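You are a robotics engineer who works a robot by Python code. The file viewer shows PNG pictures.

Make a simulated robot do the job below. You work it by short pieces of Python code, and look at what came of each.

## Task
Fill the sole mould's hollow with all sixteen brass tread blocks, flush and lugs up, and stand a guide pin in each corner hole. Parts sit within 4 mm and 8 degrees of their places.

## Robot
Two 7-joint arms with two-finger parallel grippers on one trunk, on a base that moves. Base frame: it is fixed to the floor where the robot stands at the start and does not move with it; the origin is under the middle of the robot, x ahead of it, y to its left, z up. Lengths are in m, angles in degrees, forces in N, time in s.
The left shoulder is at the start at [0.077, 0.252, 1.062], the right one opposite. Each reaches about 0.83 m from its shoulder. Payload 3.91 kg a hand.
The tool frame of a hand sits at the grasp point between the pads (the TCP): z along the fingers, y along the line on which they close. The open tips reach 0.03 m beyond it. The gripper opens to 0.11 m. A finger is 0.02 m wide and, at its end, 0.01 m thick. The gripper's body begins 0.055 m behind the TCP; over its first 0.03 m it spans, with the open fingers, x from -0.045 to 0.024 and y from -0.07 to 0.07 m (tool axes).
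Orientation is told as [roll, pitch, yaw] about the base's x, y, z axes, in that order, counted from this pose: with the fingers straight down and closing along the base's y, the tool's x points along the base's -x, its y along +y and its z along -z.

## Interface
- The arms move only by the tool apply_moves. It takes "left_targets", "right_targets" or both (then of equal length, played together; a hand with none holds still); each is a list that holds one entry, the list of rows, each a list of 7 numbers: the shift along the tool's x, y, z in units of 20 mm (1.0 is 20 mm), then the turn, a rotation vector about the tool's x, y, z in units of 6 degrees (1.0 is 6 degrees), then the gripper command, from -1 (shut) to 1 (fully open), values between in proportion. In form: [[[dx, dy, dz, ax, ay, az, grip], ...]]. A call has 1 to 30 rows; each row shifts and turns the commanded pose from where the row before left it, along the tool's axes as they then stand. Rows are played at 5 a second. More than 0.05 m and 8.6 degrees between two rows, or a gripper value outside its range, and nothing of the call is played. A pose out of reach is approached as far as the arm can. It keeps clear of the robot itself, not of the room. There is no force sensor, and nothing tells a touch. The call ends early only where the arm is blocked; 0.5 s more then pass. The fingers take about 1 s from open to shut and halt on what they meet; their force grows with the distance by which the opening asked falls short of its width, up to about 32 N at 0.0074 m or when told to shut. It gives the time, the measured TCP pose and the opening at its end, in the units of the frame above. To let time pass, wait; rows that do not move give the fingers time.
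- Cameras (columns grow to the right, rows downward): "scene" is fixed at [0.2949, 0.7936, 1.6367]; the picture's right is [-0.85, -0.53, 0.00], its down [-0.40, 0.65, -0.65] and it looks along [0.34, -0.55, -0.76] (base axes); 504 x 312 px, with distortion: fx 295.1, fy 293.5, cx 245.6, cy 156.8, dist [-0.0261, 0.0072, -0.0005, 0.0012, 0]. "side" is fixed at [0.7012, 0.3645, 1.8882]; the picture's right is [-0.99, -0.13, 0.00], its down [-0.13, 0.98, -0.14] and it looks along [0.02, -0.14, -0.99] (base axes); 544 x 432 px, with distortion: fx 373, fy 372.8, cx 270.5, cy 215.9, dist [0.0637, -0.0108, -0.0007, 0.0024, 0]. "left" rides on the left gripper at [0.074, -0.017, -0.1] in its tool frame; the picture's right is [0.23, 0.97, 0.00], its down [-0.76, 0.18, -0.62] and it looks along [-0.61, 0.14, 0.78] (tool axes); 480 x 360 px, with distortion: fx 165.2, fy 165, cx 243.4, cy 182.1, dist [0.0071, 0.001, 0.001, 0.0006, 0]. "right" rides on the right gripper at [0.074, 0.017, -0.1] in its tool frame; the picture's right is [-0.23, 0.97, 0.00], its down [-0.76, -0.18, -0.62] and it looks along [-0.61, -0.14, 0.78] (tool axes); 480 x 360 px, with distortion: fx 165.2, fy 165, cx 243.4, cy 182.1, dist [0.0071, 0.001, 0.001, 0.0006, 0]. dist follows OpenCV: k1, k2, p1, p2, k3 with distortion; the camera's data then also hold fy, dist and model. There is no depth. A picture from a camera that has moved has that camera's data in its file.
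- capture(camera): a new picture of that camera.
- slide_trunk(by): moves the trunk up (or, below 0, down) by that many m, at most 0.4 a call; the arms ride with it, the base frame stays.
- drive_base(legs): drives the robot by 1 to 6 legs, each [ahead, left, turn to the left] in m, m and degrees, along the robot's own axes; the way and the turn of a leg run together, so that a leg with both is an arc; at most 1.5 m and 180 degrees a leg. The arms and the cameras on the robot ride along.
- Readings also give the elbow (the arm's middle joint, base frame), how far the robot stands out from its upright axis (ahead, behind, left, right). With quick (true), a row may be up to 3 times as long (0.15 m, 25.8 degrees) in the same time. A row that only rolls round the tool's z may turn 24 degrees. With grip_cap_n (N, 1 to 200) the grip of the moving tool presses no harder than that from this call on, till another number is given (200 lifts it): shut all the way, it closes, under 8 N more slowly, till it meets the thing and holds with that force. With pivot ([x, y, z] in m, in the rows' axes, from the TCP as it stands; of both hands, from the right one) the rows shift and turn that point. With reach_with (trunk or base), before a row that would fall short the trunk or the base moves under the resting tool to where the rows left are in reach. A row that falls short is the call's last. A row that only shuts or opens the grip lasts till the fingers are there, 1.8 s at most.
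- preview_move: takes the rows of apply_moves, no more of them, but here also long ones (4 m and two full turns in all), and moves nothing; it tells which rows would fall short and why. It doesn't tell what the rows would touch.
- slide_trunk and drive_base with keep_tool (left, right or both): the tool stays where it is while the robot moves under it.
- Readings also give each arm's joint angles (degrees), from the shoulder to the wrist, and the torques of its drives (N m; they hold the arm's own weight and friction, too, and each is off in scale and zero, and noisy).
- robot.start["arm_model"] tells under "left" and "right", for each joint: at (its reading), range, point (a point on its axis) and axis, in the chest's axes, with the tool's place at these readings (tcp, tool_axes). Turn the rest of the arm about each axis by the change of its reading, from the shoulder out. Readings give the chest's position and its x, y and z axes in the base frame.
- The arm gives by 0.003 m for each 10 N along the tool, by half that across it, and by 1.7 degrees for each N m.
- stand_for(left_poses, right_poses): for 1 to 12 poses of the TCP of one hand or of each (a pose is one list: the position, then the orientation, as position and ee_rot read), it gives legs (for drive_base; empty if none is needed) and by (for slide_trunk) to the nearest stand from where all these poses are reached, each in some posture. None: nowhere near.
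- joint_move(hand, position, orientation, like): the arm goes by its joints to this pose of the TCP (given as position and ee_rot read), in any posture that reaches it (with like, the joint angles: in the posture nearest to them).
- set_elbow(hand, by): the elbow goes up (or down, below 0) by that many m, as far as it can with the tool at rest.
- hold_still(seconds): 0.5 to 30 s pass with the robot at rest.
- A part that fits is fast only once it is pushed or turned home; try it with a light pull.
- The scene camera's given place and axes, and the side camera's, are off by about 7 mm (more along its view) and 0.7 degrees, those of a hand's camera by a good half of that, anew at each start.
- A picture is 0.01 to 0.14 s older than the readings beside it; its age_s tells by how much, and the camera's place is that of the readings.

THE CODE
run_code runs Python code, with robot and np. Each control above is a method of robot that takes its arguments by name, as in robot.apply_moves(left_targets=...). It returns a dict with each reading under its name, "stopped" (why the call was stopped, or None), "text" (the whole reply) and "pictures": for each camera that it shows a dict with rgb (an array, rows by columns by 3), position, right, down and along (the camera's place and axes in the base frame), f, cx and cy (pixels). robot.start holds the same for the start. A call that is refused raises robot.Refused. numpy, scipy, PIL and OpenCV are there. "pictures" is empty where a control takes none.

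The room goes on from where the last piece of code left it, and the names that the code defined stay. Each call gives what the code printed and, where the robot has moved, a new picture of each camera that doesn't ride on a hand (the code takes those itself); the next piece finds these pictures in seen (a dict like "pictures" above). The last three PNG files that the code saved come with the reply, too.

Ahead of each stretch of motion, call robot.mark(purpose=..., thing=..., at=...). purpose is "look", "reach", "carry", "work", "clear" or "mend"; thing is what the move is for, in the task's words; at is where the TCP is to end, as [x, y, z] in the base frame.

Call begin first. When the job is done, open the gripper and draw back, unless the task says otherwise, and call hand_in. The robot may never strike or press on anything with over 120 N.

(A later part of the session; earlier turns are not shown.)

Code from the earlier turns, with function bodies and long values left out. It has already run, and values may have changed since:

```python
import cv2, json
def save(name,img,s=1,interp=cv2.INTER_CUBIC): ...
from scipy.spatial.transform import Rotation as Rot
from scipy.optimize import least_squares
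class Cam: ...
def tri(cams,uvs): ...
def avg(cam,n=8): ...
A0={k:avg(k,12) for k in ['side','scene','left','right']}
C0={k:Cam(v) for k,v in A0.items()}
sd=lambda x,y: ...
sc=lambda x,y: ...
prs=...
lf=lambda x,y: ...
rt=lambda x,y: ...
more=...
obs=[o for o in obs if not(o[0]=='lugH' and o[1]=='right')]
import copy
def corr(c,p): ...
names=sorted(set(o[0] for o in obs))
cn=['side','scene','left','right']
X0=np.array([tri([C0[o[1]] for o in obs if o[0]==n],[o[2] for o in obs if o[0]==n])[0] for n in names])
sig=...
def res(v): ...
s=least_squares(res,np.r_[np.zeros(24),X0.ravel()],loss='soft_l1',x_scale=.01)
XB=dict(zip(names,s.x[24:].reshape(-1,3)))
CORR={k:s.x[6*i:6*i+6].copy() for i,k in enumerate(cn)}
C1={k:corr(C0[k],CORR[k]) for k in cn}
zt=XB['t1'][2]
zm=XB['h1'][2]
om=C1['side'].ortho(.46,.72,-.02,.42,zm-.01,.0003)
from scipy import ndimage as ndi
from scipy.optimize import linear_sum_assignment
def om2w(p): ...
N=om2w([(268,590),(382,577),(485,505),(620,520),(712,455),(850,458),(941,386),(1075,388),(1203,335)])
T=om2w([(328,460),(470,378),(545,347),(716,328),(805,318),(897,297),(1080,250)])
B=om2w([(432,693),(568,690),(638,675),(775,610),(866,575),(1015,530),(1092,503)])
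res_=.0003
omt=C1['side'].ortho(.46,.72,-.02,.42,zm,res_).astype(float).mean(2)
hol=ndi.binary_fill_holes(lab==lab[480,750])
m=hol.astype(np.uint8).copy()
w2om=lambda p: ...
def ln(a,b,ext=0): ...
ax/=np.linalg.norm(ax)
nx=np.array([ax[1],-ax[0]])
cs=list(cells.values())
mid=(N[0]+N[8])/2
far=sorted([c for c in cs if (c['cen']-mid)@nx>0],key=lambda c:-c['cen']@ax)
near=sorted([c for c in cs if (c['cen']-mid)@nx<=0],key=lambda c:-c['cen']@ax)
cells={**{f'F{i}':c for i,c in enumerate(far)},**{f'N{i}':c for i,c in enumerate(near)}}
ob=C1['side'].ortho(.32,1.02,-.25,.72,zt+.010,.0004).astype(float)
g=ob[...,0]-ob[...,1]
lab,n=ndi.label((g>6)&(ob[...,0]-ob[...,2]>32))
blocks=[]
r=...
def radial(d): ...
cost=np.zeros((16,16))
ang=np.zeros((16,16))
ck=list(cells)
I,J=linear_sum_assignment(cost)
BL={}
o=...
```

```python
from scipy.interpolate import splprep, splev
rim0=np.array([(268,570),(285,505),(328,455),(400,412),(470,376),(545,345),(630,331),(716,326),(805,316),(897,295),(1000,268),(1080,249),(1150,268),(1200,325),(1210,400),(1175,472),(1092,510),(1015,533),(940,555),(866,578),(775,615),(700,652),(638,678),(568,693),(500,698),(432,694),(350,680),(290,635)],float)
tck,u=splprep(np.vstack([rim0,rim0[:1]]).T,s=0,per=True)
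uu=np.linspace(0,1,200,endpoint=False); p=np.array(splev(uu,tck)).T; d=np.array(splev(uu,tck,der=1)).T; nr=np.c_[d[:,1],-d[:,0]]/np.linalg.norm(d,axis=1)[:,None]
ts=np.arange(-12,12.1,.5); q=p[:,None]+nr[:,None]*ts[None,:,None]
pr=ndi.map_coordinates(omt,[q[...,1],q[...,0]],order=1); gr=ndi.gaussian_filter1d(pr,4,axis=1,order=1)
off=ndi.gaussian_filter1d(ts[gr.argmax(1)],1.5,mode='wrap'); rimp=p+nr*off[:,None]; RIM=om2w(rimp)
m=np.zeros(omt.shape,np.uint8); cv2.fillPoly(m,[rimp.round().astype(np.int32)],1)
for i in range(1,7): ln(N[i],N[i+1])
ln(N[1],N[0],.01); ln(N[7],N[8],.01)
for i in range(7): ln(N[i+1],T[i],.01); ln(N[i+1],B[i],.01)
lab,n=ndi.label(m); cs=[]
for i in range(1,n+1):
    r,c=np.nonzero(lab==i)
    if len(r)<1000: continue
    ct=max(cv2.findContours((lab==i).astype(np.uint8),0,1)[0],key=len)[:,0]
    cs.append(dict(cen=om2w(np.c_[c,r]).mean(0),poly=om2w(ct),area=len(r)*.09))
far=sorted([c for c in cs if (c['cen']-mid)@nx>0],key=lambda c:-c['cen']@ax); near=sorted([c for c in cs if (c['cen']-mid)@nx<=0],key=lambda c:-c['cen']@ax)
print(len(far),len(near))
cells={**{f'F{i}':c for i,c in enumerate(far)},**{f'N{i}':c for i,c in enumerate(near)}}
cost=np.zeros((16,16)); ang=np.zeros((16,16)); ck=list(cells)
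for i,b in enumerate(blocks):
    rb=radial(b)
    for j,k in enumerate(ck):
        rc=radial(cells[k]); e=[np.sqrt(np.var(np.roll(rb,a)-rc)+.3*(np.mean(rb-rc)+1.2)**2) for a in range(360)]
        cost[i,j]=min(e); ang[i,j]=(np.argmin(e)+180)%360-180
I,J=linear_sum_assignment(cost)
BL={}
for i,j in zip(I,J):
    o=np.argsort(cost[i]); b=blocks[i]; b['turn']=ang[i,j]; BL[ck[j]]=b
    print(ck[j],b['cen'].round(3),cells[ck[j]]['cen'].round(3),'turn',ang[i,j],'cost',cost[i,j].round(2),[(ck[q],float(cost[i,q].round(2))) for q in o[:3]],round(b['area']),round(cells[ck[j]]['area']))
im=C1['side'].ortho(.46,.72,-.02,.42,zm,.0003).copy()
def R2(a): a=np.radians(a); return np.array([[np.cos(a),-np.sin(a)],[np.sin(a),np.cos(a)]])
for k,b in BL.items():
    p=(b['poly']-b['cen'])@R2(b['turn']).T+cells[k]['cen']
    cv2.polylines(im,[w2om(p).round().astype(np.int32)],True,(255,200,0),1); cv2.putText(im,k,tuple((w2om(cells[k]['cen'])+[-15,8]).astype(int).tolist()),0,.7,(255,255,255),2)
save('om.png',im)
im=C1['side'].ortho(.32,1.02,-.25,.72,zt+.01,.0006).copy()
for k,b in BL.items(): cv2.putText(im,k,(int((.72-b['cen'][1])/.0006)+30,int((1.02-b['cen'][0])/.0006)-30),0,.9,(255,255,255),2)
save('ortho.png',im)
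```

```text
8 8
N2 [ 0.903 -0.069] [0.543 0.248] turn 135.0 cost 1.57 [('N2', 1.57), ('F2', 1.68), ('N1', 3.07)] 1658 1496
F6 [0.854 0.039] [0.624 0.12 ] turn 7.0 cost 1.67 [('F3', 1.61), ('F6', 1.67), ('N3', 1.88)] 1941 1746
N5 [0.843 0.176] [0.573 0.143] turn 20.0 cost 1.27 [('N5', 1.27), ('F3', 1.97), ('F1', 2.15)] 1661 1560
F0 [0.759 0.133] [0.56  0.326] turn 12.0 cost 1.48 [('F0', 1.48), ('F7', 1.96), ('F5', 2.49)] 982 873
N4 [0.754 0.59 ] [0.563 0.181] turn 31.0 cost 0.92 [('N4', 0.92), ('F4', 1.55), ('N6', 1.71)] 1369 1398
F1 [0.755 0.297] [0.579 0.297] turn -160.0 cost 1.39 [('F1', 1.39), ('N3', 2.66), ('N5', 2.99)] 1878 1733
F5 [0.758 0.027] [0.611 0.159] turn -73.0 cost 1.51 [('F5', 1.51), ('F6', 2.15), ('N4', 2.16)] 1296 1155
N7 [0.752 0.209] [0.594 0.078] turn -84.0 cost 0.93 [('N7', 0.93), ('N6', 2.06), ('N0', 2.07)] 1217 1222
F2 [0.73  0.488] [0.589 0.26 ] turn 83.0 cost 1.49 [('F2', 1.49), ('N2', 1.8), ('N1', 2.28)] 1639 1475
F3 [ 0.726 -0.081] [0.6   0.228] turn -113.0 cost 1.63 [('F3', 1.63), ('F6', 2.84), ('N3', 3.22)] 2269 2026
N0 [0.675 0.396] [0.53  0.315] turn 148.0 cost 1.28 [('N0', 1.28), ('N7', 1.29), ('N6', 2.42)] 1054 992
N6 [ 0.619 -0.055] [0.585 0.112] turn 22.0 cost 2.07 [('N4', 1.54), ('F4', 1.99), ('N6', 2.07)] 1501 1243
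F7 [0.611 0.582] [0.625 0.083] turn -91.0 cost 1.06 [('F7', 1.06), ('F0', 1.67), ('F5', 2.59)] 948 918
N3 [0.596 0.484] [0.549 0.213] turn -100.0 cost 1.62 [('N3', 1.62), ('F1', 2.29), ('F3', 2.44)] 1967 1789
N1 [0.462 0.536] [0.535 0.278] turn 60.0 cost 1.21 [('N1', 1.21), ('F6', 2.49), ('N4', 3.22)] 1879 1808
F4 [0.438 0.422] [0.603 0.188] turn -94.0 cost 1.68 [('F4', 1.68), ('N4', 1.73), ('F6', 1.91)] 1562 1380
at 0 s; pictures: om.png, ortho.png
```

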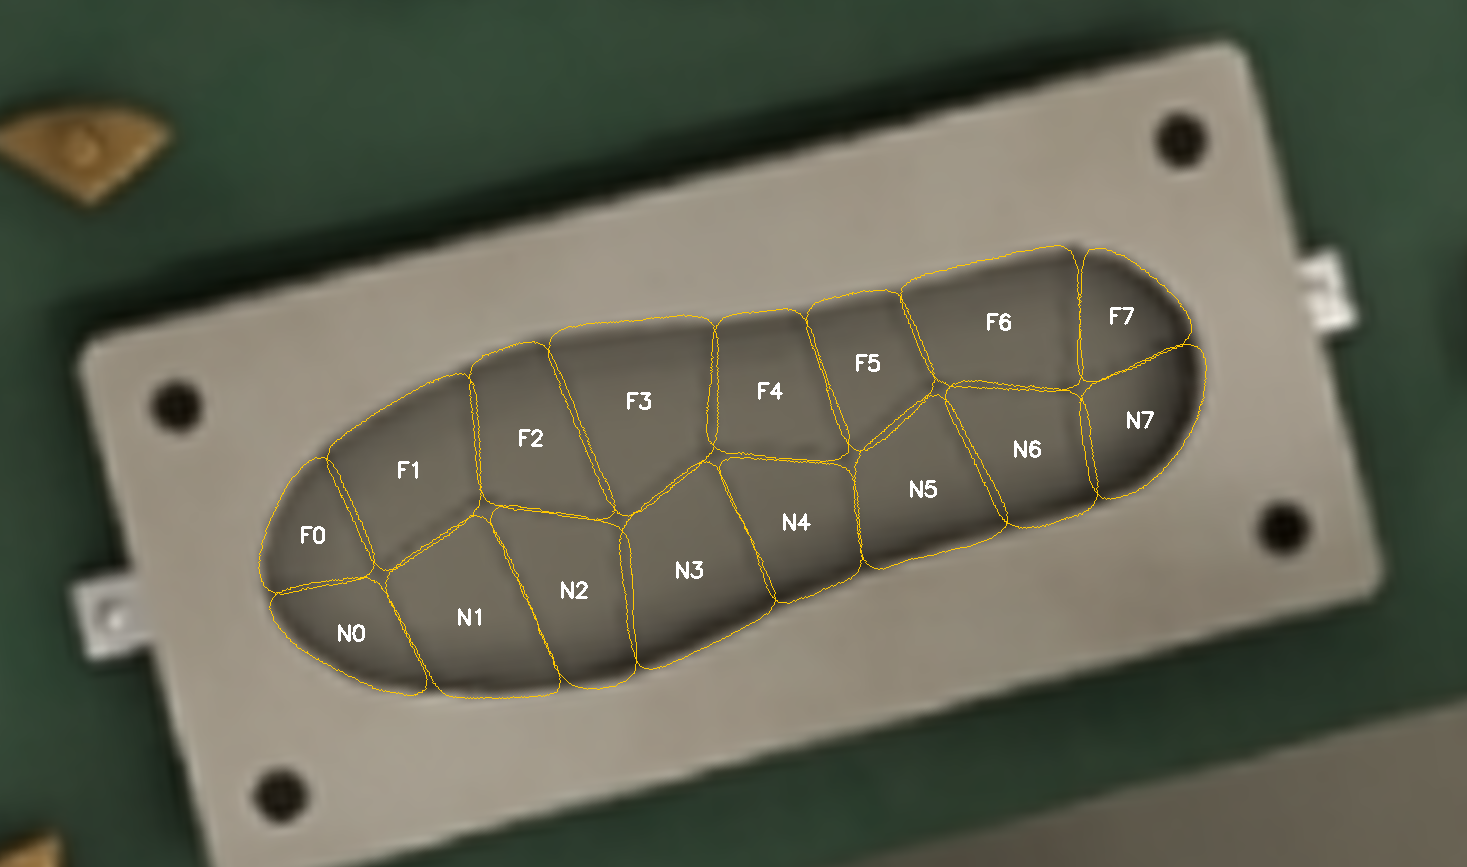

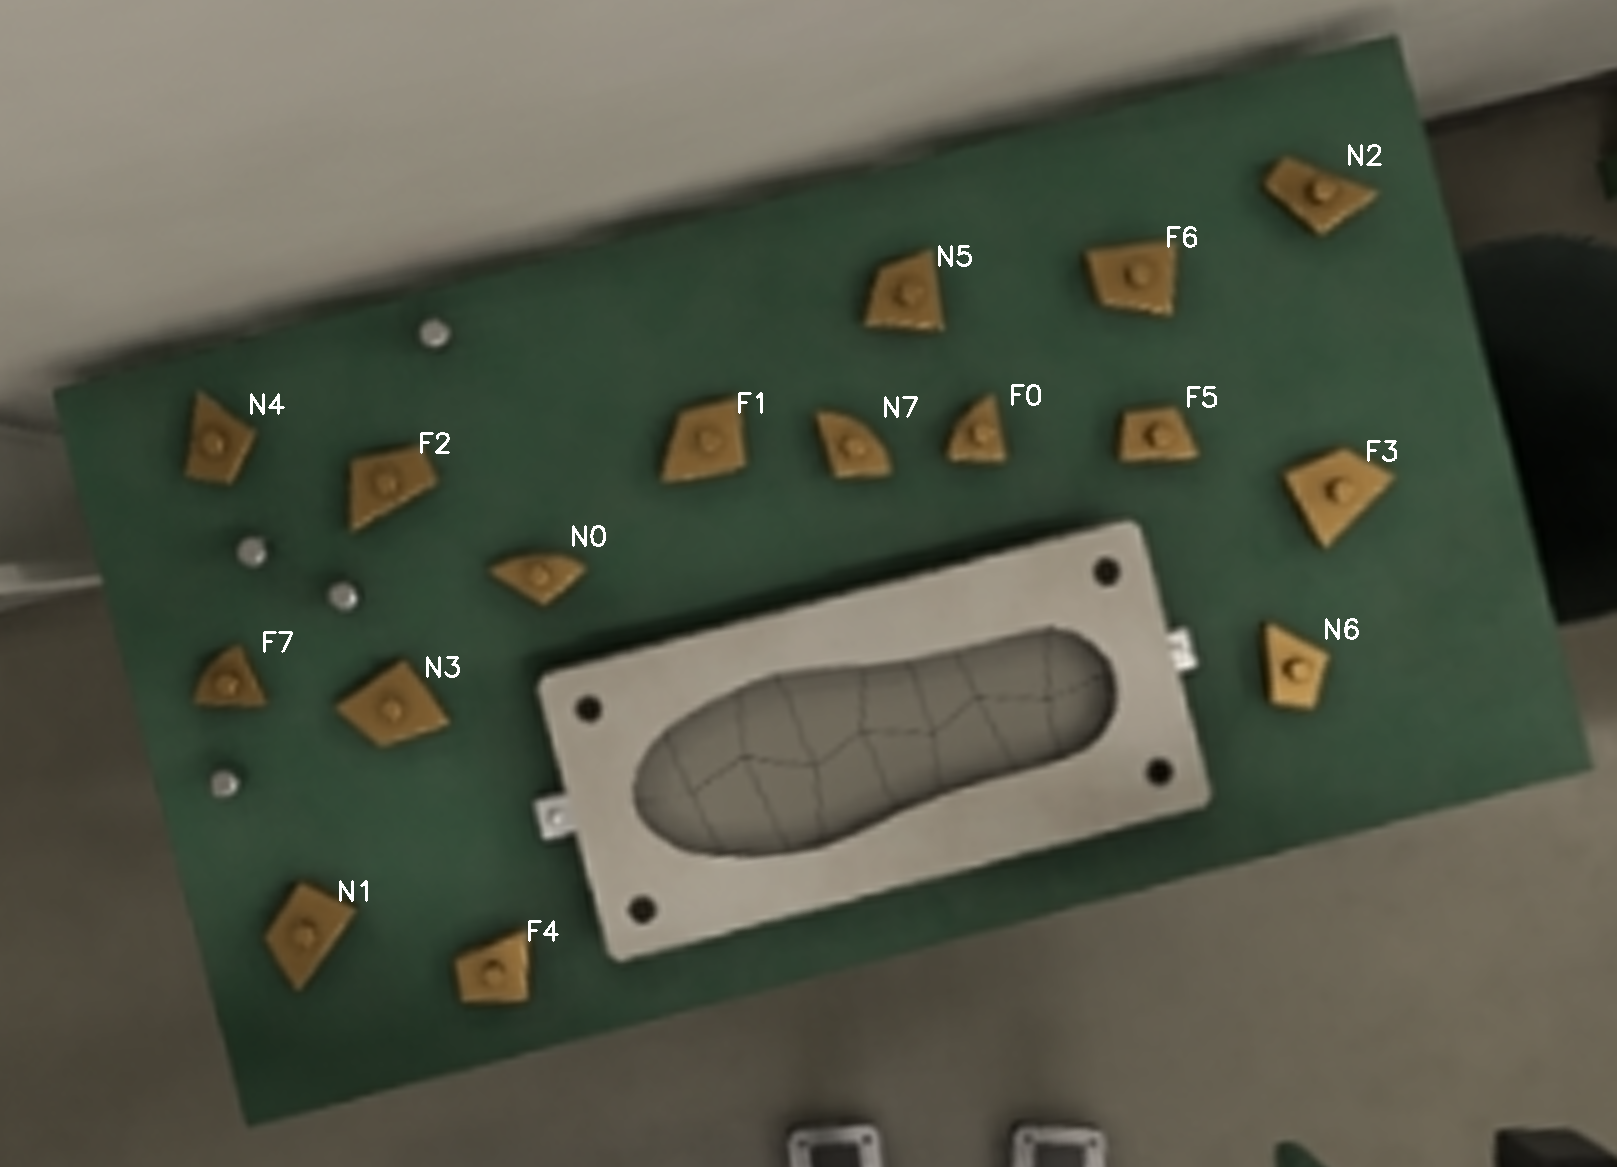

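```python
save('scene.png',A0['scene']['rgb'],3); save('side.png',A0['side']['rgb'],3)
for nm,uv in {'wall floor a':(212,40),'wall floor b':(214,88),'foot1':(402,190),'foot2':(398,235)}.items(): print(nm,C1['side'].onz(np.array(uv,float),0).round(3))
for nm,uv in {'wall floor a':(262,72)}.items(): print(nm,C1['scene'].onz(np.array(uv,float),0).round(3))
zg=zt+.045
Lk=['N4','F2','N0','F7','N3','N1','F4','F1']; Rk=['N2','F6','N5','F0','F5','N7','F3','N6']
lp=[[*BL[k]['cen'],zg,0,0,15-BL[k]['turn']/2] for k in Lk]+[[.817,.457,zg+.01,0,0,15],[*cells['F7']['cen'],zg+.04,0,0,-30],[*cells['N0']['cen'],zg+.04,0,0,80]]
rp=[[*BL[k]['cen'],zg,0,0,15-BL[k]['turn']/2] for k in Rk]+[[*cells['F0']['cen'],zg+.04,0,0,20],[*cells['N7']['cen'],zg+.04,0,0,-30],[*cells['N2']['cen'],zg+.04,0,0,80]]
f=lambda L:[[float(x) for x in p] for p in L]
print(robot.stand_for(left_poses=f(lp),right_poses=f(rp)))
print(robot.stand_for(left_poses=f(lp)))
print(robot.stand_for(right_poses=f(rp)))
```

```text
wall floor a [ 1.182 -0.778  0.   ]
wall floor b [ 1.13  -0.515  0.   ]
foot1 [ 0.089 -0.108 -0.   ]
foot2 [0.086 0.125 0.   ]
wall floor a [ 1.46 -1.45  0.  ]
{'stopped': None, 'text': 'legs: None\nby: None', 'legs': None, 'by': None, 'pictures': {}}
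{'stopped': None, 'text': 'legs: [[0.15, 0.0, 0.0], [0.0, 0.0, -15.0]]\nby: -0.2', 'legs': [[0.15, 0.0, 0.0], [0.0, 0.0, -15.0]], 'by': -0.2, 'pictures': {}}
{'stopped': None, 'text': 'legs: [[0.225, 0.15, 0.0], [0.0, 0.0, 15.0]]\nby: 0.0', 'legs': [[0.225, 0.15, 0.0], [0.0, 0.0, 15.0]], 'by': 0.0, 'pictures': {}}
at 0 s; pictures: scene, side, scene.png, side.png
```

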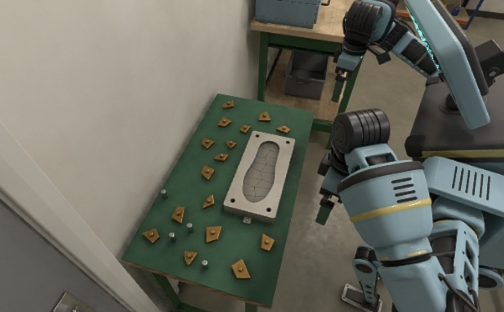

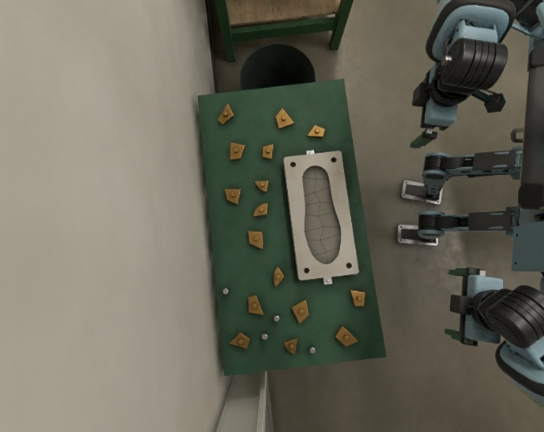

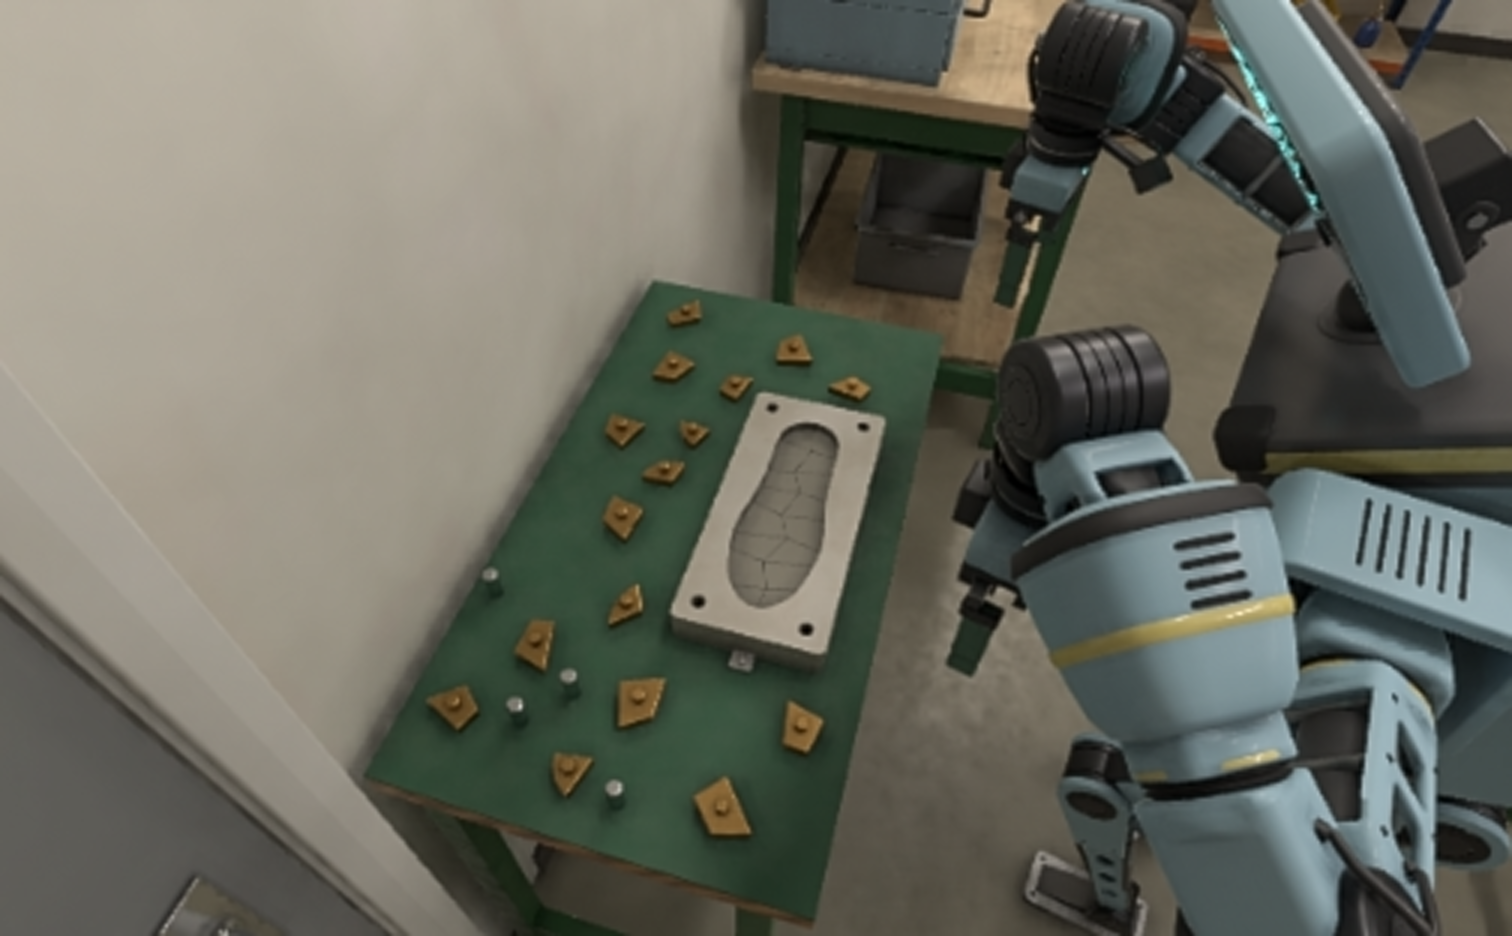

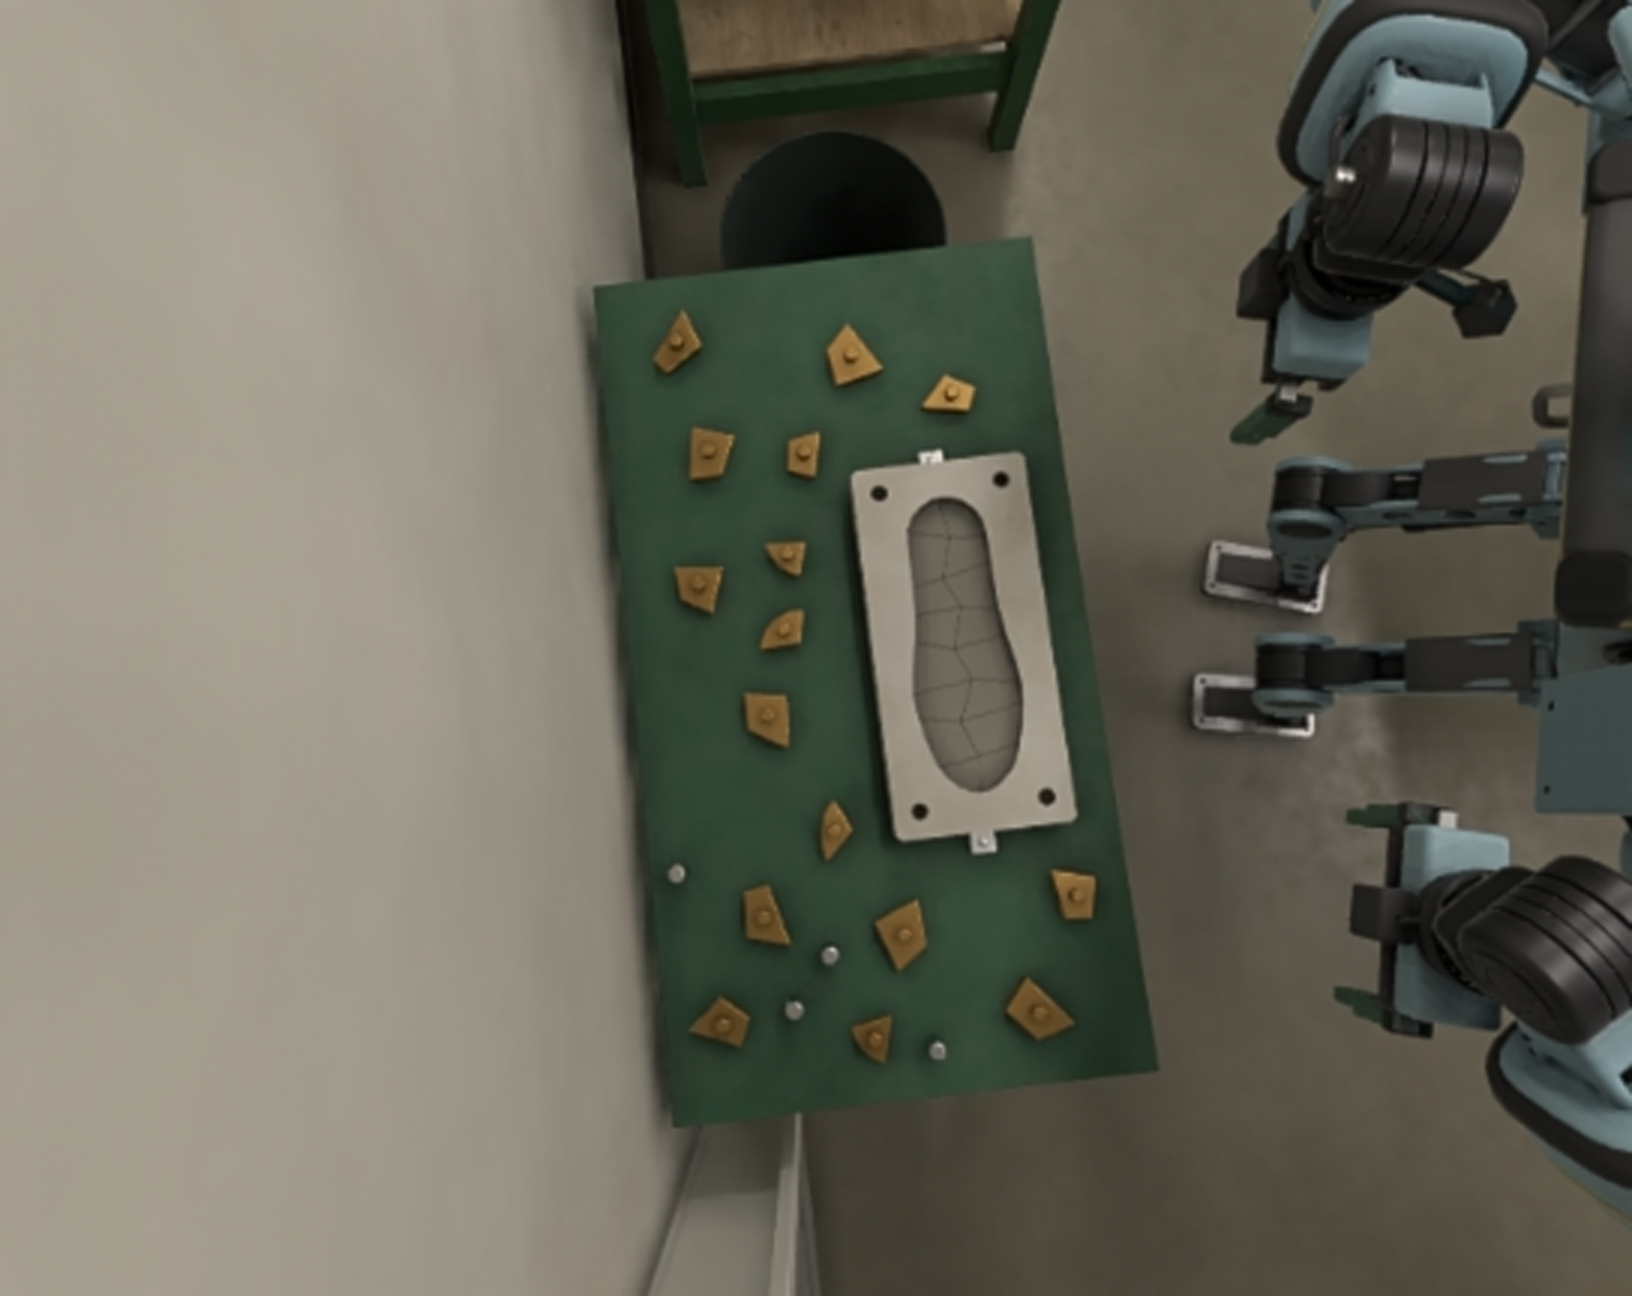

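```python
AM=robot.start['arm_model']
R0=np.diag([-1.,1,-1])
def eul2R(e): return Rot.from_euler('xyz',e,degrees=True).as_matrix()@R0
def R2eul(R): return Rot.from_matrix(R@R0.T).as_euler('xyz',degrees=True)
def fk(h,q,full=False):
    m=AM[h]; R=np.eye(3); t=np.zeros(3); pts=[]; axs=[]
    for i in range(7):
        p=np.array(m['point'][i]); a=np.array(m['axis'][i]); a=a/np.linalg.norm(a)
        pts.append(R@p+t); axs.append(R@a)
        Ri=cv2.Rodrigues(a*np.radians(q[i]-m['at'][i]))[0]
        t=R@(p-Ri@p)+t; R=R@Ri
    P=R@np.array(m['tcp'])+t; Rt=R@np.array(m['tool_axes']).T
    return (P,Rt,np.array(pts),np.array(axs)) if full else (P,Rt)
st=robot.start; Rc0=np.array(st['chest axes']).T; pc0=np.array(st['chest position'])
for h in ['left','right']:
    P,Rt,pts,axs=fk(h,AM[h]['at'],True); print(h,(Rc0@P+pc0).round(3),R2eul(Rc0@Rt).round(1)); print((pts@Rc0.T+pc0).round(3))
def Rz(a): return Rot.from_euler('z',a,degrees=True).as_matrix()
def ik(h,P,R,q0,chest,it=60):
    pc,Rc=chest; Pc=Rc.T@(P-pc); Rr=Rc.T@R; q=np.array(q0,float); rg=np.array(AM[h]['range']); mid=rg.mean(1); half=(rg[:,1]-rg[:,0])/2
    for k in range(it):
        p,r,pts,axs=fk(h,q,True); e=np.r_[Pc-p,.3*cv2.Rodrigues(Rr@r.T)[0].ravel()]
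        J=np.vstack([np.cross(axs,p-pts).T,.3*axs.T]); Ji=J.T@np.linalg.inv(J@J.T+4e-4*np.eye(6))
        u=(q-mid)/half; g=-(u**7)*.25*(k<it-12)
        dq=Ji@e+(np.eye(7)-Ji@J)@g; dq*=min(1,.25/np.abs(dq).max()); q=np.clip(q+np.degrees(dq),rg[:,0],rg[:,1])
    return q,np.linalg.norm(e),np.minimum(q-rg[:,0],rg[:,1]-q).min()
nh=np.array([np.cos(np.radians(15)),np.sin(np.radians(15)),0]); th=np.array([-nh[1],nh[0],0])
def chest_at(n,t,hd): return n*nh+t*th+Rz(hd)@pc0, Rz(hd)@Rc0
import time
t0=time.time()
for n in [.22,.28]:
  ch=chest_at(n,.04,15); print('stand n',n)
  for h,ks in (('left',Lk),('right',Rk)):
    for k in ks:
        out=[]
        for nm,P in (('pick',np.r_[BL[k]['cen'],zg]),('put',np.r_[cells[k]['cen'],zg+.04])):
            q,e,mg=ik(h,P,eul2R([0,0,15]),AM[h]['at'],ch); out.append(f'{nm} e{e*1000:.0f} m{mg:.0f} q{q.round().astype(int).tolist()}')
        print(h,k,BL[k]['turn'],*out)
print(time.time()-t0)
for nm,uv in {'door a':(315,133),'door b':(395,131),'door c':(445,147),'leg1':(153,95),'leg2':(267,90)}.items():
    X=C1['left'].onz(np.array(uv,float),0); print(nm,X.round(3),X@nh,X@th)
```

```text
left [0.32  0.385 1.108] [ 0.  -0.   0.1]
[[0.077 0.182 1.062]
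 [0.077 0.252 1.062]
 [0.08  0.349 1.088]
 [0.109 0.568 1.166]
 [0.185 0.524 1.219]
 [0.32  0.385 1.297]
 [0.32  0.385 1.242]]
right [0.432 0.006 1.128] [-0.  0. -0.]
[[ 0.077 -0.182  1.062]
 [ 0.077 -0.252  1.062]
 [ 0.171 -0.264  1.094]
 [ 0.39  -0.266  1.179]
 [ 0.423 -0.183  1.23 ]
 [ 0.432  0.006  1.318]
 [ 0.432  0.006  1.263]]
stand n 0.22
left N4 31.0 pick e0 m0 q[-52, 147, 67, 57, -75, 76, -159] put e159 m0 q[-55, 147, 85, 120, -90, 84, -74]
left F2 83.0 pick e0 m0 q[-49, 147, 66, 77, -79, 73, -139] put e67 m0 q[-52, 147, 81, 117, -88, 82, -89]
left N0 148.0 pick e0 m0 q[-48, 147, 67, 97, -84, 72, -118] put e0 m3 q[-41, 144, 70, 131, -86, 73, -88]
left F7 -91.0 pick e0 m21 q[-33, 126, 46, 99, -79, 65, -143] put e307 m0 q[-55, 147, 85, 107, -89, 84, -72]
left N3 -100.0 pick e0 m16 q[-34, 131, 50, 112, -83, 64, -124] put e111 m0 q[-54, 147, 84, 123, -90, 84, -76]
left N1 60.0 pick e0 m11 q[-5, 111, 18, 133, -92, 63, -127] put e23 m0 q[-47, 147, 77, 128, -88, 78, -83]
left F4 -94.0 pick e26 m0 q[-23, 123, 37, 144, -99, 63, -96] put e165 m0 q[-55, 147, 85, 113, -89, 84, -82]
left F1 -160.0 pick e177 m0 q[-59, 147, 82, 81, -90, 82, -116] put e20 m0 q[-47, 147, 76, 120, -86, 78, -92]
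right N2 135.0 pick e0 m30 q[116, 41, -89, 67, 87, -85, 26] put e0 m27 q[127, 4, -96, 108, 93, -83, 103]
right F6 7.0 pick e0 m30 q[118, 33, -92, 76, 87, -85, 43] put e0 m25 q[126, 30, -96, 119, 91, -84, 89]
right N5 20.0 pick e0 m30 q[118, 12, -92, 58, 88, -85, 47] put e0 m20 q[127, 23, -97, 124, 91, -83, 100]
right F0 12.0 pick e0 m31 q[119, 26, -95, 90, 87, -84, 64] put e0 m15 q[125, -8, -95, 88, 93, -85, 95]
right F5 -73.0 pick e0 m31 q[118, 43, -94, 103, 86, -84, 60] put e0 m29 q[126, 22, -97, 115, 91, -84, 93]
right N7 -84.0 pick e0 m31 q[119, 13, -95, 79, 88, -84, 66] put e0 m14 q[126, 37, -96, 130, 89, -85, 93]
right F3 -113.0 pick e0 m28 q[114, 63, -89, 116, 83, -86, 53] put e0 m31 q[126, 10, -96, 105, 92, -84, 94]
right N6 22.0 pick e0 m7 q[113, 64, -91, 137, 80, -86, 73] put e0 m17 q[126, 30, -97, 127, 90, -84, 97]
stand n 0.28
left N4 31.0 pick e0 m10 q[-45, 137, 58, 79, -75, 70, -149] put e168 m0 q[-55, 147, 85, 129, -91, 84, -62]
left F2 83.0 pick e0 m7 q[-44, 140, 60, 95, -80, 69, -130] put e64 m0 q[-52, 147, 82, 128, -89, 82, -77]
left N0 148.0 pick e0 m4 q[-44, 143, 64, 112, -86, 69, -109] put e0 m2 q[-41, 145, 71, 142, -89, 74, -76]
left F7 -91.0 pick e0 m27 q[-23, 120, 37, 113, -83, 63, -136] put e307 m0 q[-55, 147, 85, 116, -90, 84, -61]
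left N3 -100.0 pick e0 m19 q[-28, 127, 44, 125, -88, 63, -116] put e122 m0 q[-55, 147, 85, 133, -91, 84, -64]
left N1 60.0 pick e0 m0 q[-1, 88, 21, 144, -101, 85, -127] put e31 m0 q[-48, 147, 79, 139, -90, 79, -71]
left F4 -94.0 pick e131 m0 q[-15, 118, 27, 144, -106, 64, -90] put e164 m0 q[-55, 147, 85, 123, -90, 84, -70]
left F1 -160.0 pick e129 m0 q[-59, 147, 82, 94, -91, 82, -106] put e16 m0 q[-46, 147, 76, 131, -88, 77, -81]
right N2 135.0 pick e0 m30 q[116, 51, -90, 86, 86, -85, 35] put e0 m24 q[128, 1, -96, 117, 92, -82, 115]
right F6 7.0 pick e0 m31 q[118, 41, -93, 94, 86, -84, 53] put e0 m13 q[127, 30, -97, 131, 90, -84, 101]
right N5 20.0 pick e0 m31 q[119, 20, -94, 79, 88, -84, 60] put e0 m11 q[127, 21, -97, 133, 90, -83, 112]
right F0 12.0 pick e0 m32 q[120, 30, -96, 105, 86, -83, 75] put e0 m14 q[126, -9, -95, 98, 93, -84, 106]
right F5 -73.0 pick e0 m27 q[118, 49, -94, 117, 84, -85, 68] put e0 m18 q[127, 22, -97, 126, 91, -83, 104]
right N7 -84.0 pick e0 m32 q[120, 17, -96, 94, 87, -83, 77] put e0 m3 q[126, 36, -97, 141, 89, -84, 105]
right F3 -113.0 pick e0 m15 q[110, 70, -87, 129, 82, -86, 59] put e0 m29 q[127, 9, -97, 115, 92, -83, 105]
right N6 22.0 pick e36 m0 q[110, 69, -91, 144, 77, -87, 80] put e0 m7 q[127, 28, -97, 137, 89, -84, 109]
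2.7891018390655518
door a [0.595 0.993 0.   ] 0.8319018962608175 0.8051003742817118
door b [0.45  1.559 0.   ] 0.838095942926388 1.3894224928369991
door c [0.474 2.032 0.   ] 0.9841527991855064 1.8396226747182294
leg1 [ 0.598 -0.172  0.   ] 0.5333724210352951 -0.321373223623385
leg2 [0.402 0.552 0.   ] 0.5307413353843908 0.42920952334446894
at 0 s; pictures: none, as the robot has not moved
```

```python
def toolR(yaw,lean=0):
    # lean>0: wrist leans to tool +x (camera side)
    return Rz(yaw)@Rot.from_euler('y',-lean,degrees=True).as_matrix()@R0
print(toolR(15,20)[:,2])
for uv in [(0,123),(60,195),(123,260)]:
    v=C1['scene'].ray(np.array(uv,float)); X=C1['scene'].pos+v*(0.955-C1['scene'].pos@nh)/(v@nh); print('frame',X@th,X[2])
ch=chest_at(.235,.04,15)
for s3 in (1,-1):
  for s5 in (1,-1):
    for s6 in (1,-1):
        q,e,mg=ik('left',np.r_[cells['N3']['cen'],zg+.04],toolR(15),[120,25,95*s3,110,90*s5,84*s6,0],ch,100); print(q.round(),round(e,4),round(mg))
```

```text
[ 0.33036609  0.08852133 -0.93969262]
frame 0.4719642582925687 1.3248627987607915
frame 0.4726938879143573 1.1202282914470296
frame 0.45508638511854016 0.722270260823564
[170. -23. 147. 144.  96.  43. 136.] 0.435 0
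[170. -23. 147. 132. 164. -80. -20.] 0.5918 0
[170. -23. 147. 144. -84. -43. -44.] 0.435 0
[170. -23. 147. 144. -84. -43. -44.] 0.435 0
[  47.  -23.  -30.  129.  133.  115. -172.] 0.2465 0
[127.  18. -97. 124.  91. -83. 105.] 0.0 20
[128.  18. -98. 123. -89.  82. -75.] 0.0 21
[ 170.  -23. -144.  125. -164.  -25.   32.] 0.1705 0
at 0 s; pictures: none, as the robot has not moved
```

```python
tgt=(0.235*nh+0.04*th)[:2]-np.array([-0.0013,-0.0027]); a=np.radians(15.2)
V=np.array([[np.sin(a),-(1-np.cos(a))],[1-np.cos(a),np.sin(a)]])/a
leg=np.linalg.solve(V,R2(0.2)@tgt); print(leg)
endp=Rz(15)@np.array([.4323,.0054,1.1286])+0.235*nh+0.04*th
robot.mark(purpose='reach',thing='brass tread blocks',at=endp.round(3).tolist())
S=robot.drive_base(legs=[[float(leg[0]),float(leg[1]),15.2]])
print(S['text'])
A1={k:avg(k,12) for k in ['side','left','right']}
save('l.png',A1['left']['rgb'][:260],3); save('r.png',A1['right']['rgb'][:260],3)
```

```text
[0.22995606 0.07345416]
time: 2.1
left_position: [0.4231, 0.5579, 1.107]
left_ee_rot: [-0.1, 0.1, 15.3]
left_width: 0.1101
left_joint angles: [26.8, 105.0, 44.4, 122.1, -54.4, 112.0, -133.9]
left_joint torques: [6.01, 13.26, 5.77, -3.37, 0.05, 0.19, 0.08]
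left_elbow: [0.1707, 0.6796, 1.1642]
right_position: [0.6318, 0.2203, 1.1284]
right_ee_rot: [0.0, 0.0, 15.2]
right_width: 0.1099
right_joint angles: [140.8, 7.3, -67.1, 86.4, 108.6, -115.2, 87.1]
right_joint torques: [19.03, -0.57, 8.08, -0.75, -0.16, -0.11, -0.04]
right_elbow: [0.6613, -0.054, 1.1785]
trunk travel left (down, up): [-0.325, 0.189]
robot x, y, heading: [0.2145, 0.1031, 15.3]
stands out: [0.485, 0.311, 0.643, 0.336]
chest position: [0.2734, 0.1186, 1.0725]
chest axes: [[0.8157, 0.2223, -0.5341], [-0.2631, 0.9648, -0.0002], [0.5152, 0.1407, 0.8454]]
at 2 s; pictures: scene, side, l.png, r.png
```

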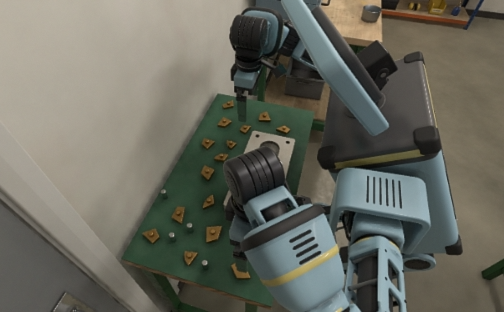

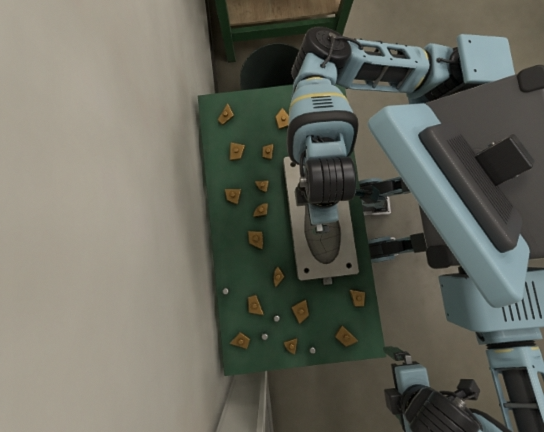

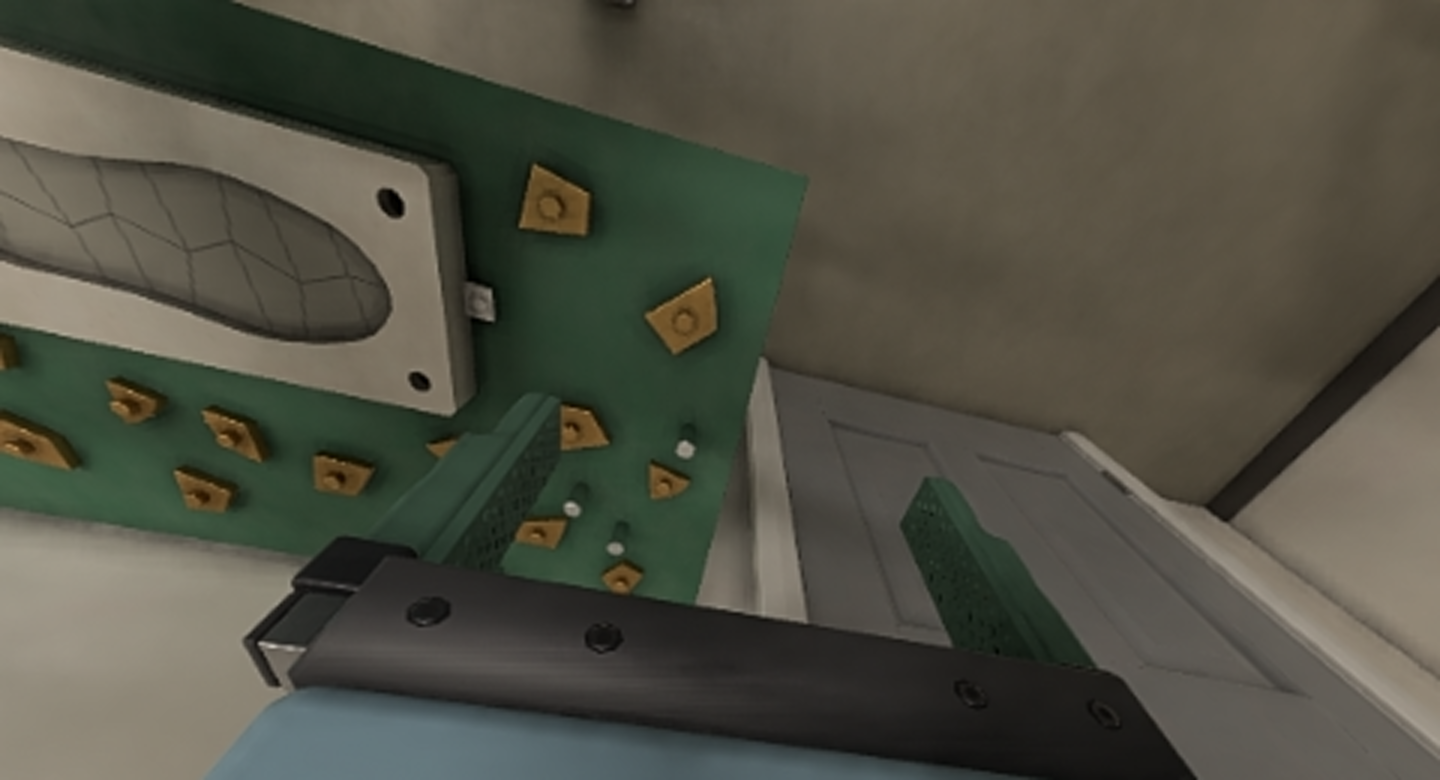

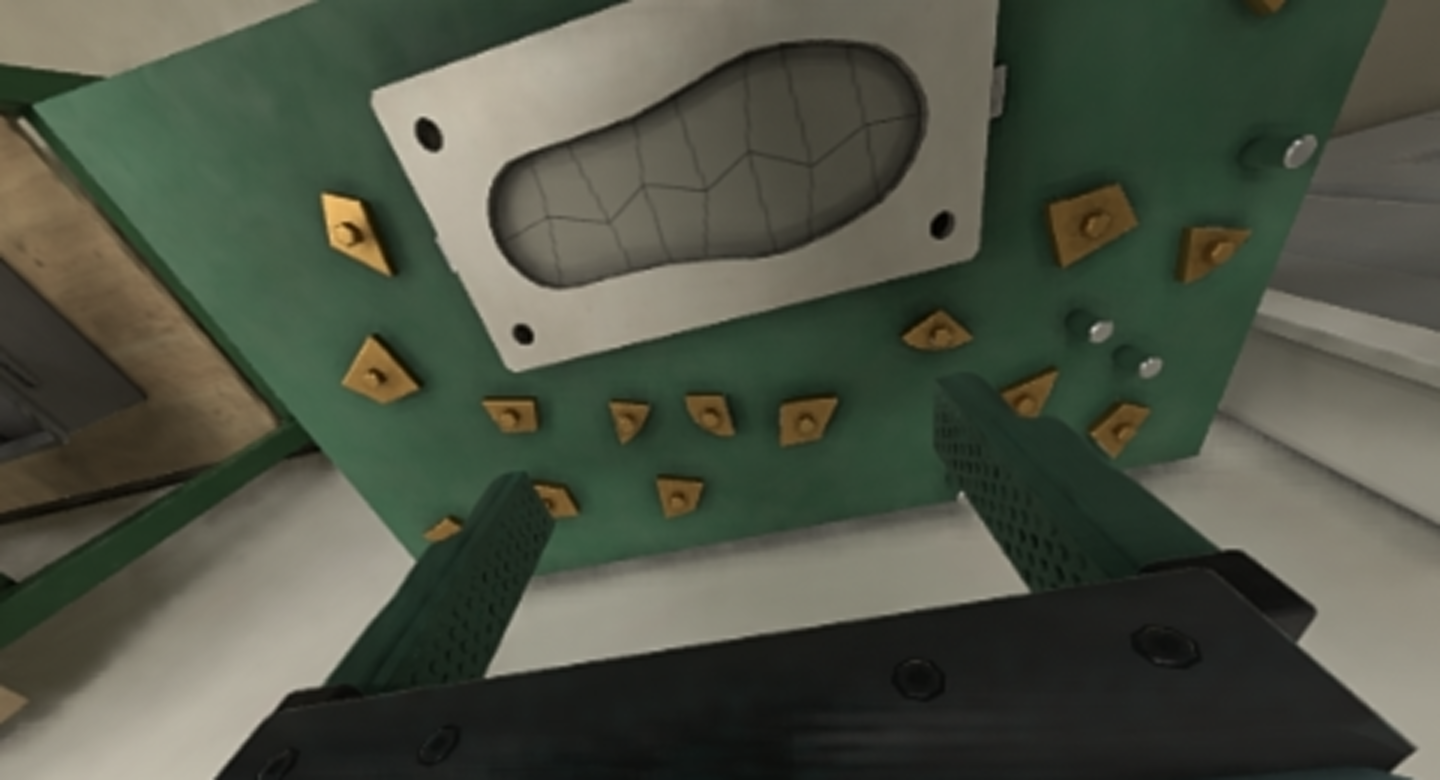

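```python
from scipy.spatial.transform import Slerp
def meas(S,h): return np.array(S[h+'_position'],float),eul2R(S[h+'_ee_rot'])
CMD={h:meas(S,h) for h in ('left','right')}; GR={'left':.11,'right':.11}
def g_of(w): return float(np.clip(w/.055-1,-1,1))
def rows_from(h,poses,widths,start=None):
    p,R=start or CMD[h]; rows=[]
    for (p2,R2_),w in zip(poses,widths):
        d=R.T@(p2-p)/.02; a=np.degrees(Rot.from_matrix(R.T@R2_).as_rotvec())/6
        rows.append([float(x) for x in (*d,*a)]+[g_of(w)]); p,R=p2,R2_
    return rows
def bez(pts,rad,n=24):
    pts=[np.array(p,float) for p in pts]; out=[pts[0]]
    for i in range(1,len(pts)-1):
        a,b,c=pts[i-1:i+2]; la=np.linalg.norm(b-a); lc=np.linalg.norm(c-b)
        ra=min(rad,la*(.75 if i==1 else .5)); rc=min(rad,lc*(.75 if i==len(pts)-2 else .5))
        s_=b+(a-b)/la*ra; e=b+(c-b)/lc*rc
        for t in np.linspace(0,1,n): out.append((1-t)**2*s_+2*t*(1-t)*b+t*t*e)
    out.append(pts[-1]); return np.array(out)
def plan(h,way,R1,w1=None,step=.04,rad=.05,rot=(0,1),wr=(0,1),nmin=2,dyaw=None,start=None,astep=8.0):
    p0,R0_=start or CMD[h]; c=bez([p0]+list(way),rad); s=np.r_[0,np.cumsum(np.linalg.norm(np.diff(c,axis=0),axis=1))]; L=s[-1]
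    if dyaw is None: dy=0; 
    else: dy=dyaw
    rv=Rot.from_matrix((Rz(dy)@R0_).T@R1).as_rotvec(); w0=GR[h]; w1=w0 if w1 is None else w1
    for n in range(nmin,90):
        u=np.arange(1,n+1)/n; tt=np.linspace(0,1,400); e_=min(.5,2.5/n); v=np.minimum(1,np.minimum(tt/e_+.15,(1-tt)/e_+.1)); cs=np.cumsum(v); cs=(cs-cs[0])/(cs[-1]-cs[0]); f=np.interp(u,tt,cs)
        P=np.stack([np.interp(f*L,s,c[:,k]) for k in range(3)],1)
        fr=np.clip((f-rot[0])/(rot[1]-rot[0]),0,1); fw=np.clip((f-wr[0])/(wr[1]-wr[0]),0,1)
        poses=[(P[i],Rz(dy*fr[i])@R0_@Rot.from_rotvec(rv*fr[i]).as_matrix()) for i in range(n)]
        ws=w0+(w1-w0)*fw; rows=np.array(rows_from(h,poses,ws,start))
        if np.linalg.norm(rows[:,:3],axis=1).max()*.02<=step and np.linalg.norm(rows[:,3:6],axis=1).max()*6<=astep: break
    return poses,list(ws)
LOG=[]
def play(h,poses,ws,quiet=False,**kw):
    global S
    for i in range(0,len(poses),30):
        rows=rows_from(h,poses[i:i+30],ws[i:i+30])
        S=robot.apply_moves(**{h+'_targets':[rows]},**kw)
        CMD[h]=poses[i:i+30][-1]; GR[h]=ws[i:i+30][-1]
        p,R=meas(S,h); e=p-CMD[h][0]; er=np.degrees(Rot.from_matrix(R@CMD[h][1].T).as_rotvec())
        LOG.append((h,S['time'],CMD[h],(p,R)))
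        if not quiet or S['stopped']: print(h,'t',S['time'],'rows',len(rows),'pos',p,'err mm',(e*1000).round(1),'rot err',er.round(1),'w',S[h+'_width'],'q',np.round(S[h+'_joint angles']).astype(int).tolist(),'stopped',S['stopped'])
        if S['stopped']: print(S['text']); raise RuntimeError('stopped')
    return S
def prev(h,poses,ws):
    r=robot.preview_move(**{h+'_targets':[rows_from(h,poses,ws)[:30]]}); return r['text']
PICS=[]
def shot(h,tag,n=10):
    p=avg(h,n); p['tag']=tag; p['h']=h; p['tcp']=meas(S,h); p['cmd']=CMD[h]; p['w']=S[h+'_width']; PICS.append(p); return p
for h in ('left','right'):
    p=A0[h]; p.update(tag='start',h=h,tcp=meas(robot.start,h),w=.11); PICS.append(p)
    p=A1[h]; p.update(tag='stand',h=h,tcp=meas(S,h),w=.11); PICS.append(p)
wp=np.array([.625,.135,.93])
po,ws=plan('right',[wp],toolR(15),.08)
print(prev('right',po,ws))
robot.mark(purpose='reach',thing='brass tread block',at=[.619,-.055,.82])
play('right',po,ws); print(S['text'])
p=shot('right','way1'); save('r.png',p['rgb'][:260],3)
```

```text
every row is in reach
right t 4.4 rows 8 pos [0.625  0.1355 0.9301] err mm [0.  0.5 0.1] rot err [0.1 0.1 0.4] w 0.0804 q [133, 28, -90, 119, 101, -89, 91] stopped None
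time: 4.4
left_position: [0.4228, 0.5577, 1.1074]
left_ee_rot: [-0.1, 0.1, 15.3]
left_width: 0.1101
left_joint angles: [27.0, 105.2, 44.6, 121.9, -54.2, 112.2, -133.9]
left_joint torques: [6.19, 13.55, 5.88, -3.2, -0.05, 0.13, 0.1]
left_elbow: [0.17, 0.6795, 1.1677]
right_position: [0.625, 0.1355, 0.9301]
right_ee_rot: [0.1, 0.1, 15.4]
right_width: 0.0804
right_joint angles: [133.0, 28.2, -90.3, 119.4, 100.7, -89.4, 91.1]
right_joint torques: [17.59, -1.6, 8.89, -0.12, -0.17, -0.11, -0.03]
right_elbow: [0.6796, -0.1666, 1.1176]
right joints allow a turn about the tool's z of: [80.0, -260.0]
trunk travel left (down, up): [-0.325, 0.189]
robot x, y, heading: [0.2149, 0.1032, 15.3]
stands out: [0.463, 0.312, 0.643, 0.441]
chest position: [0.2744, 0.1183, 1.0713]
chest axes: [[0.8148, 0.2224, -0.5354], [-0.2633, 0.9647, 0.0], [0.5166, 0.141, 0.8446]]
at 4 s; pictures: scene, side, r.png
```

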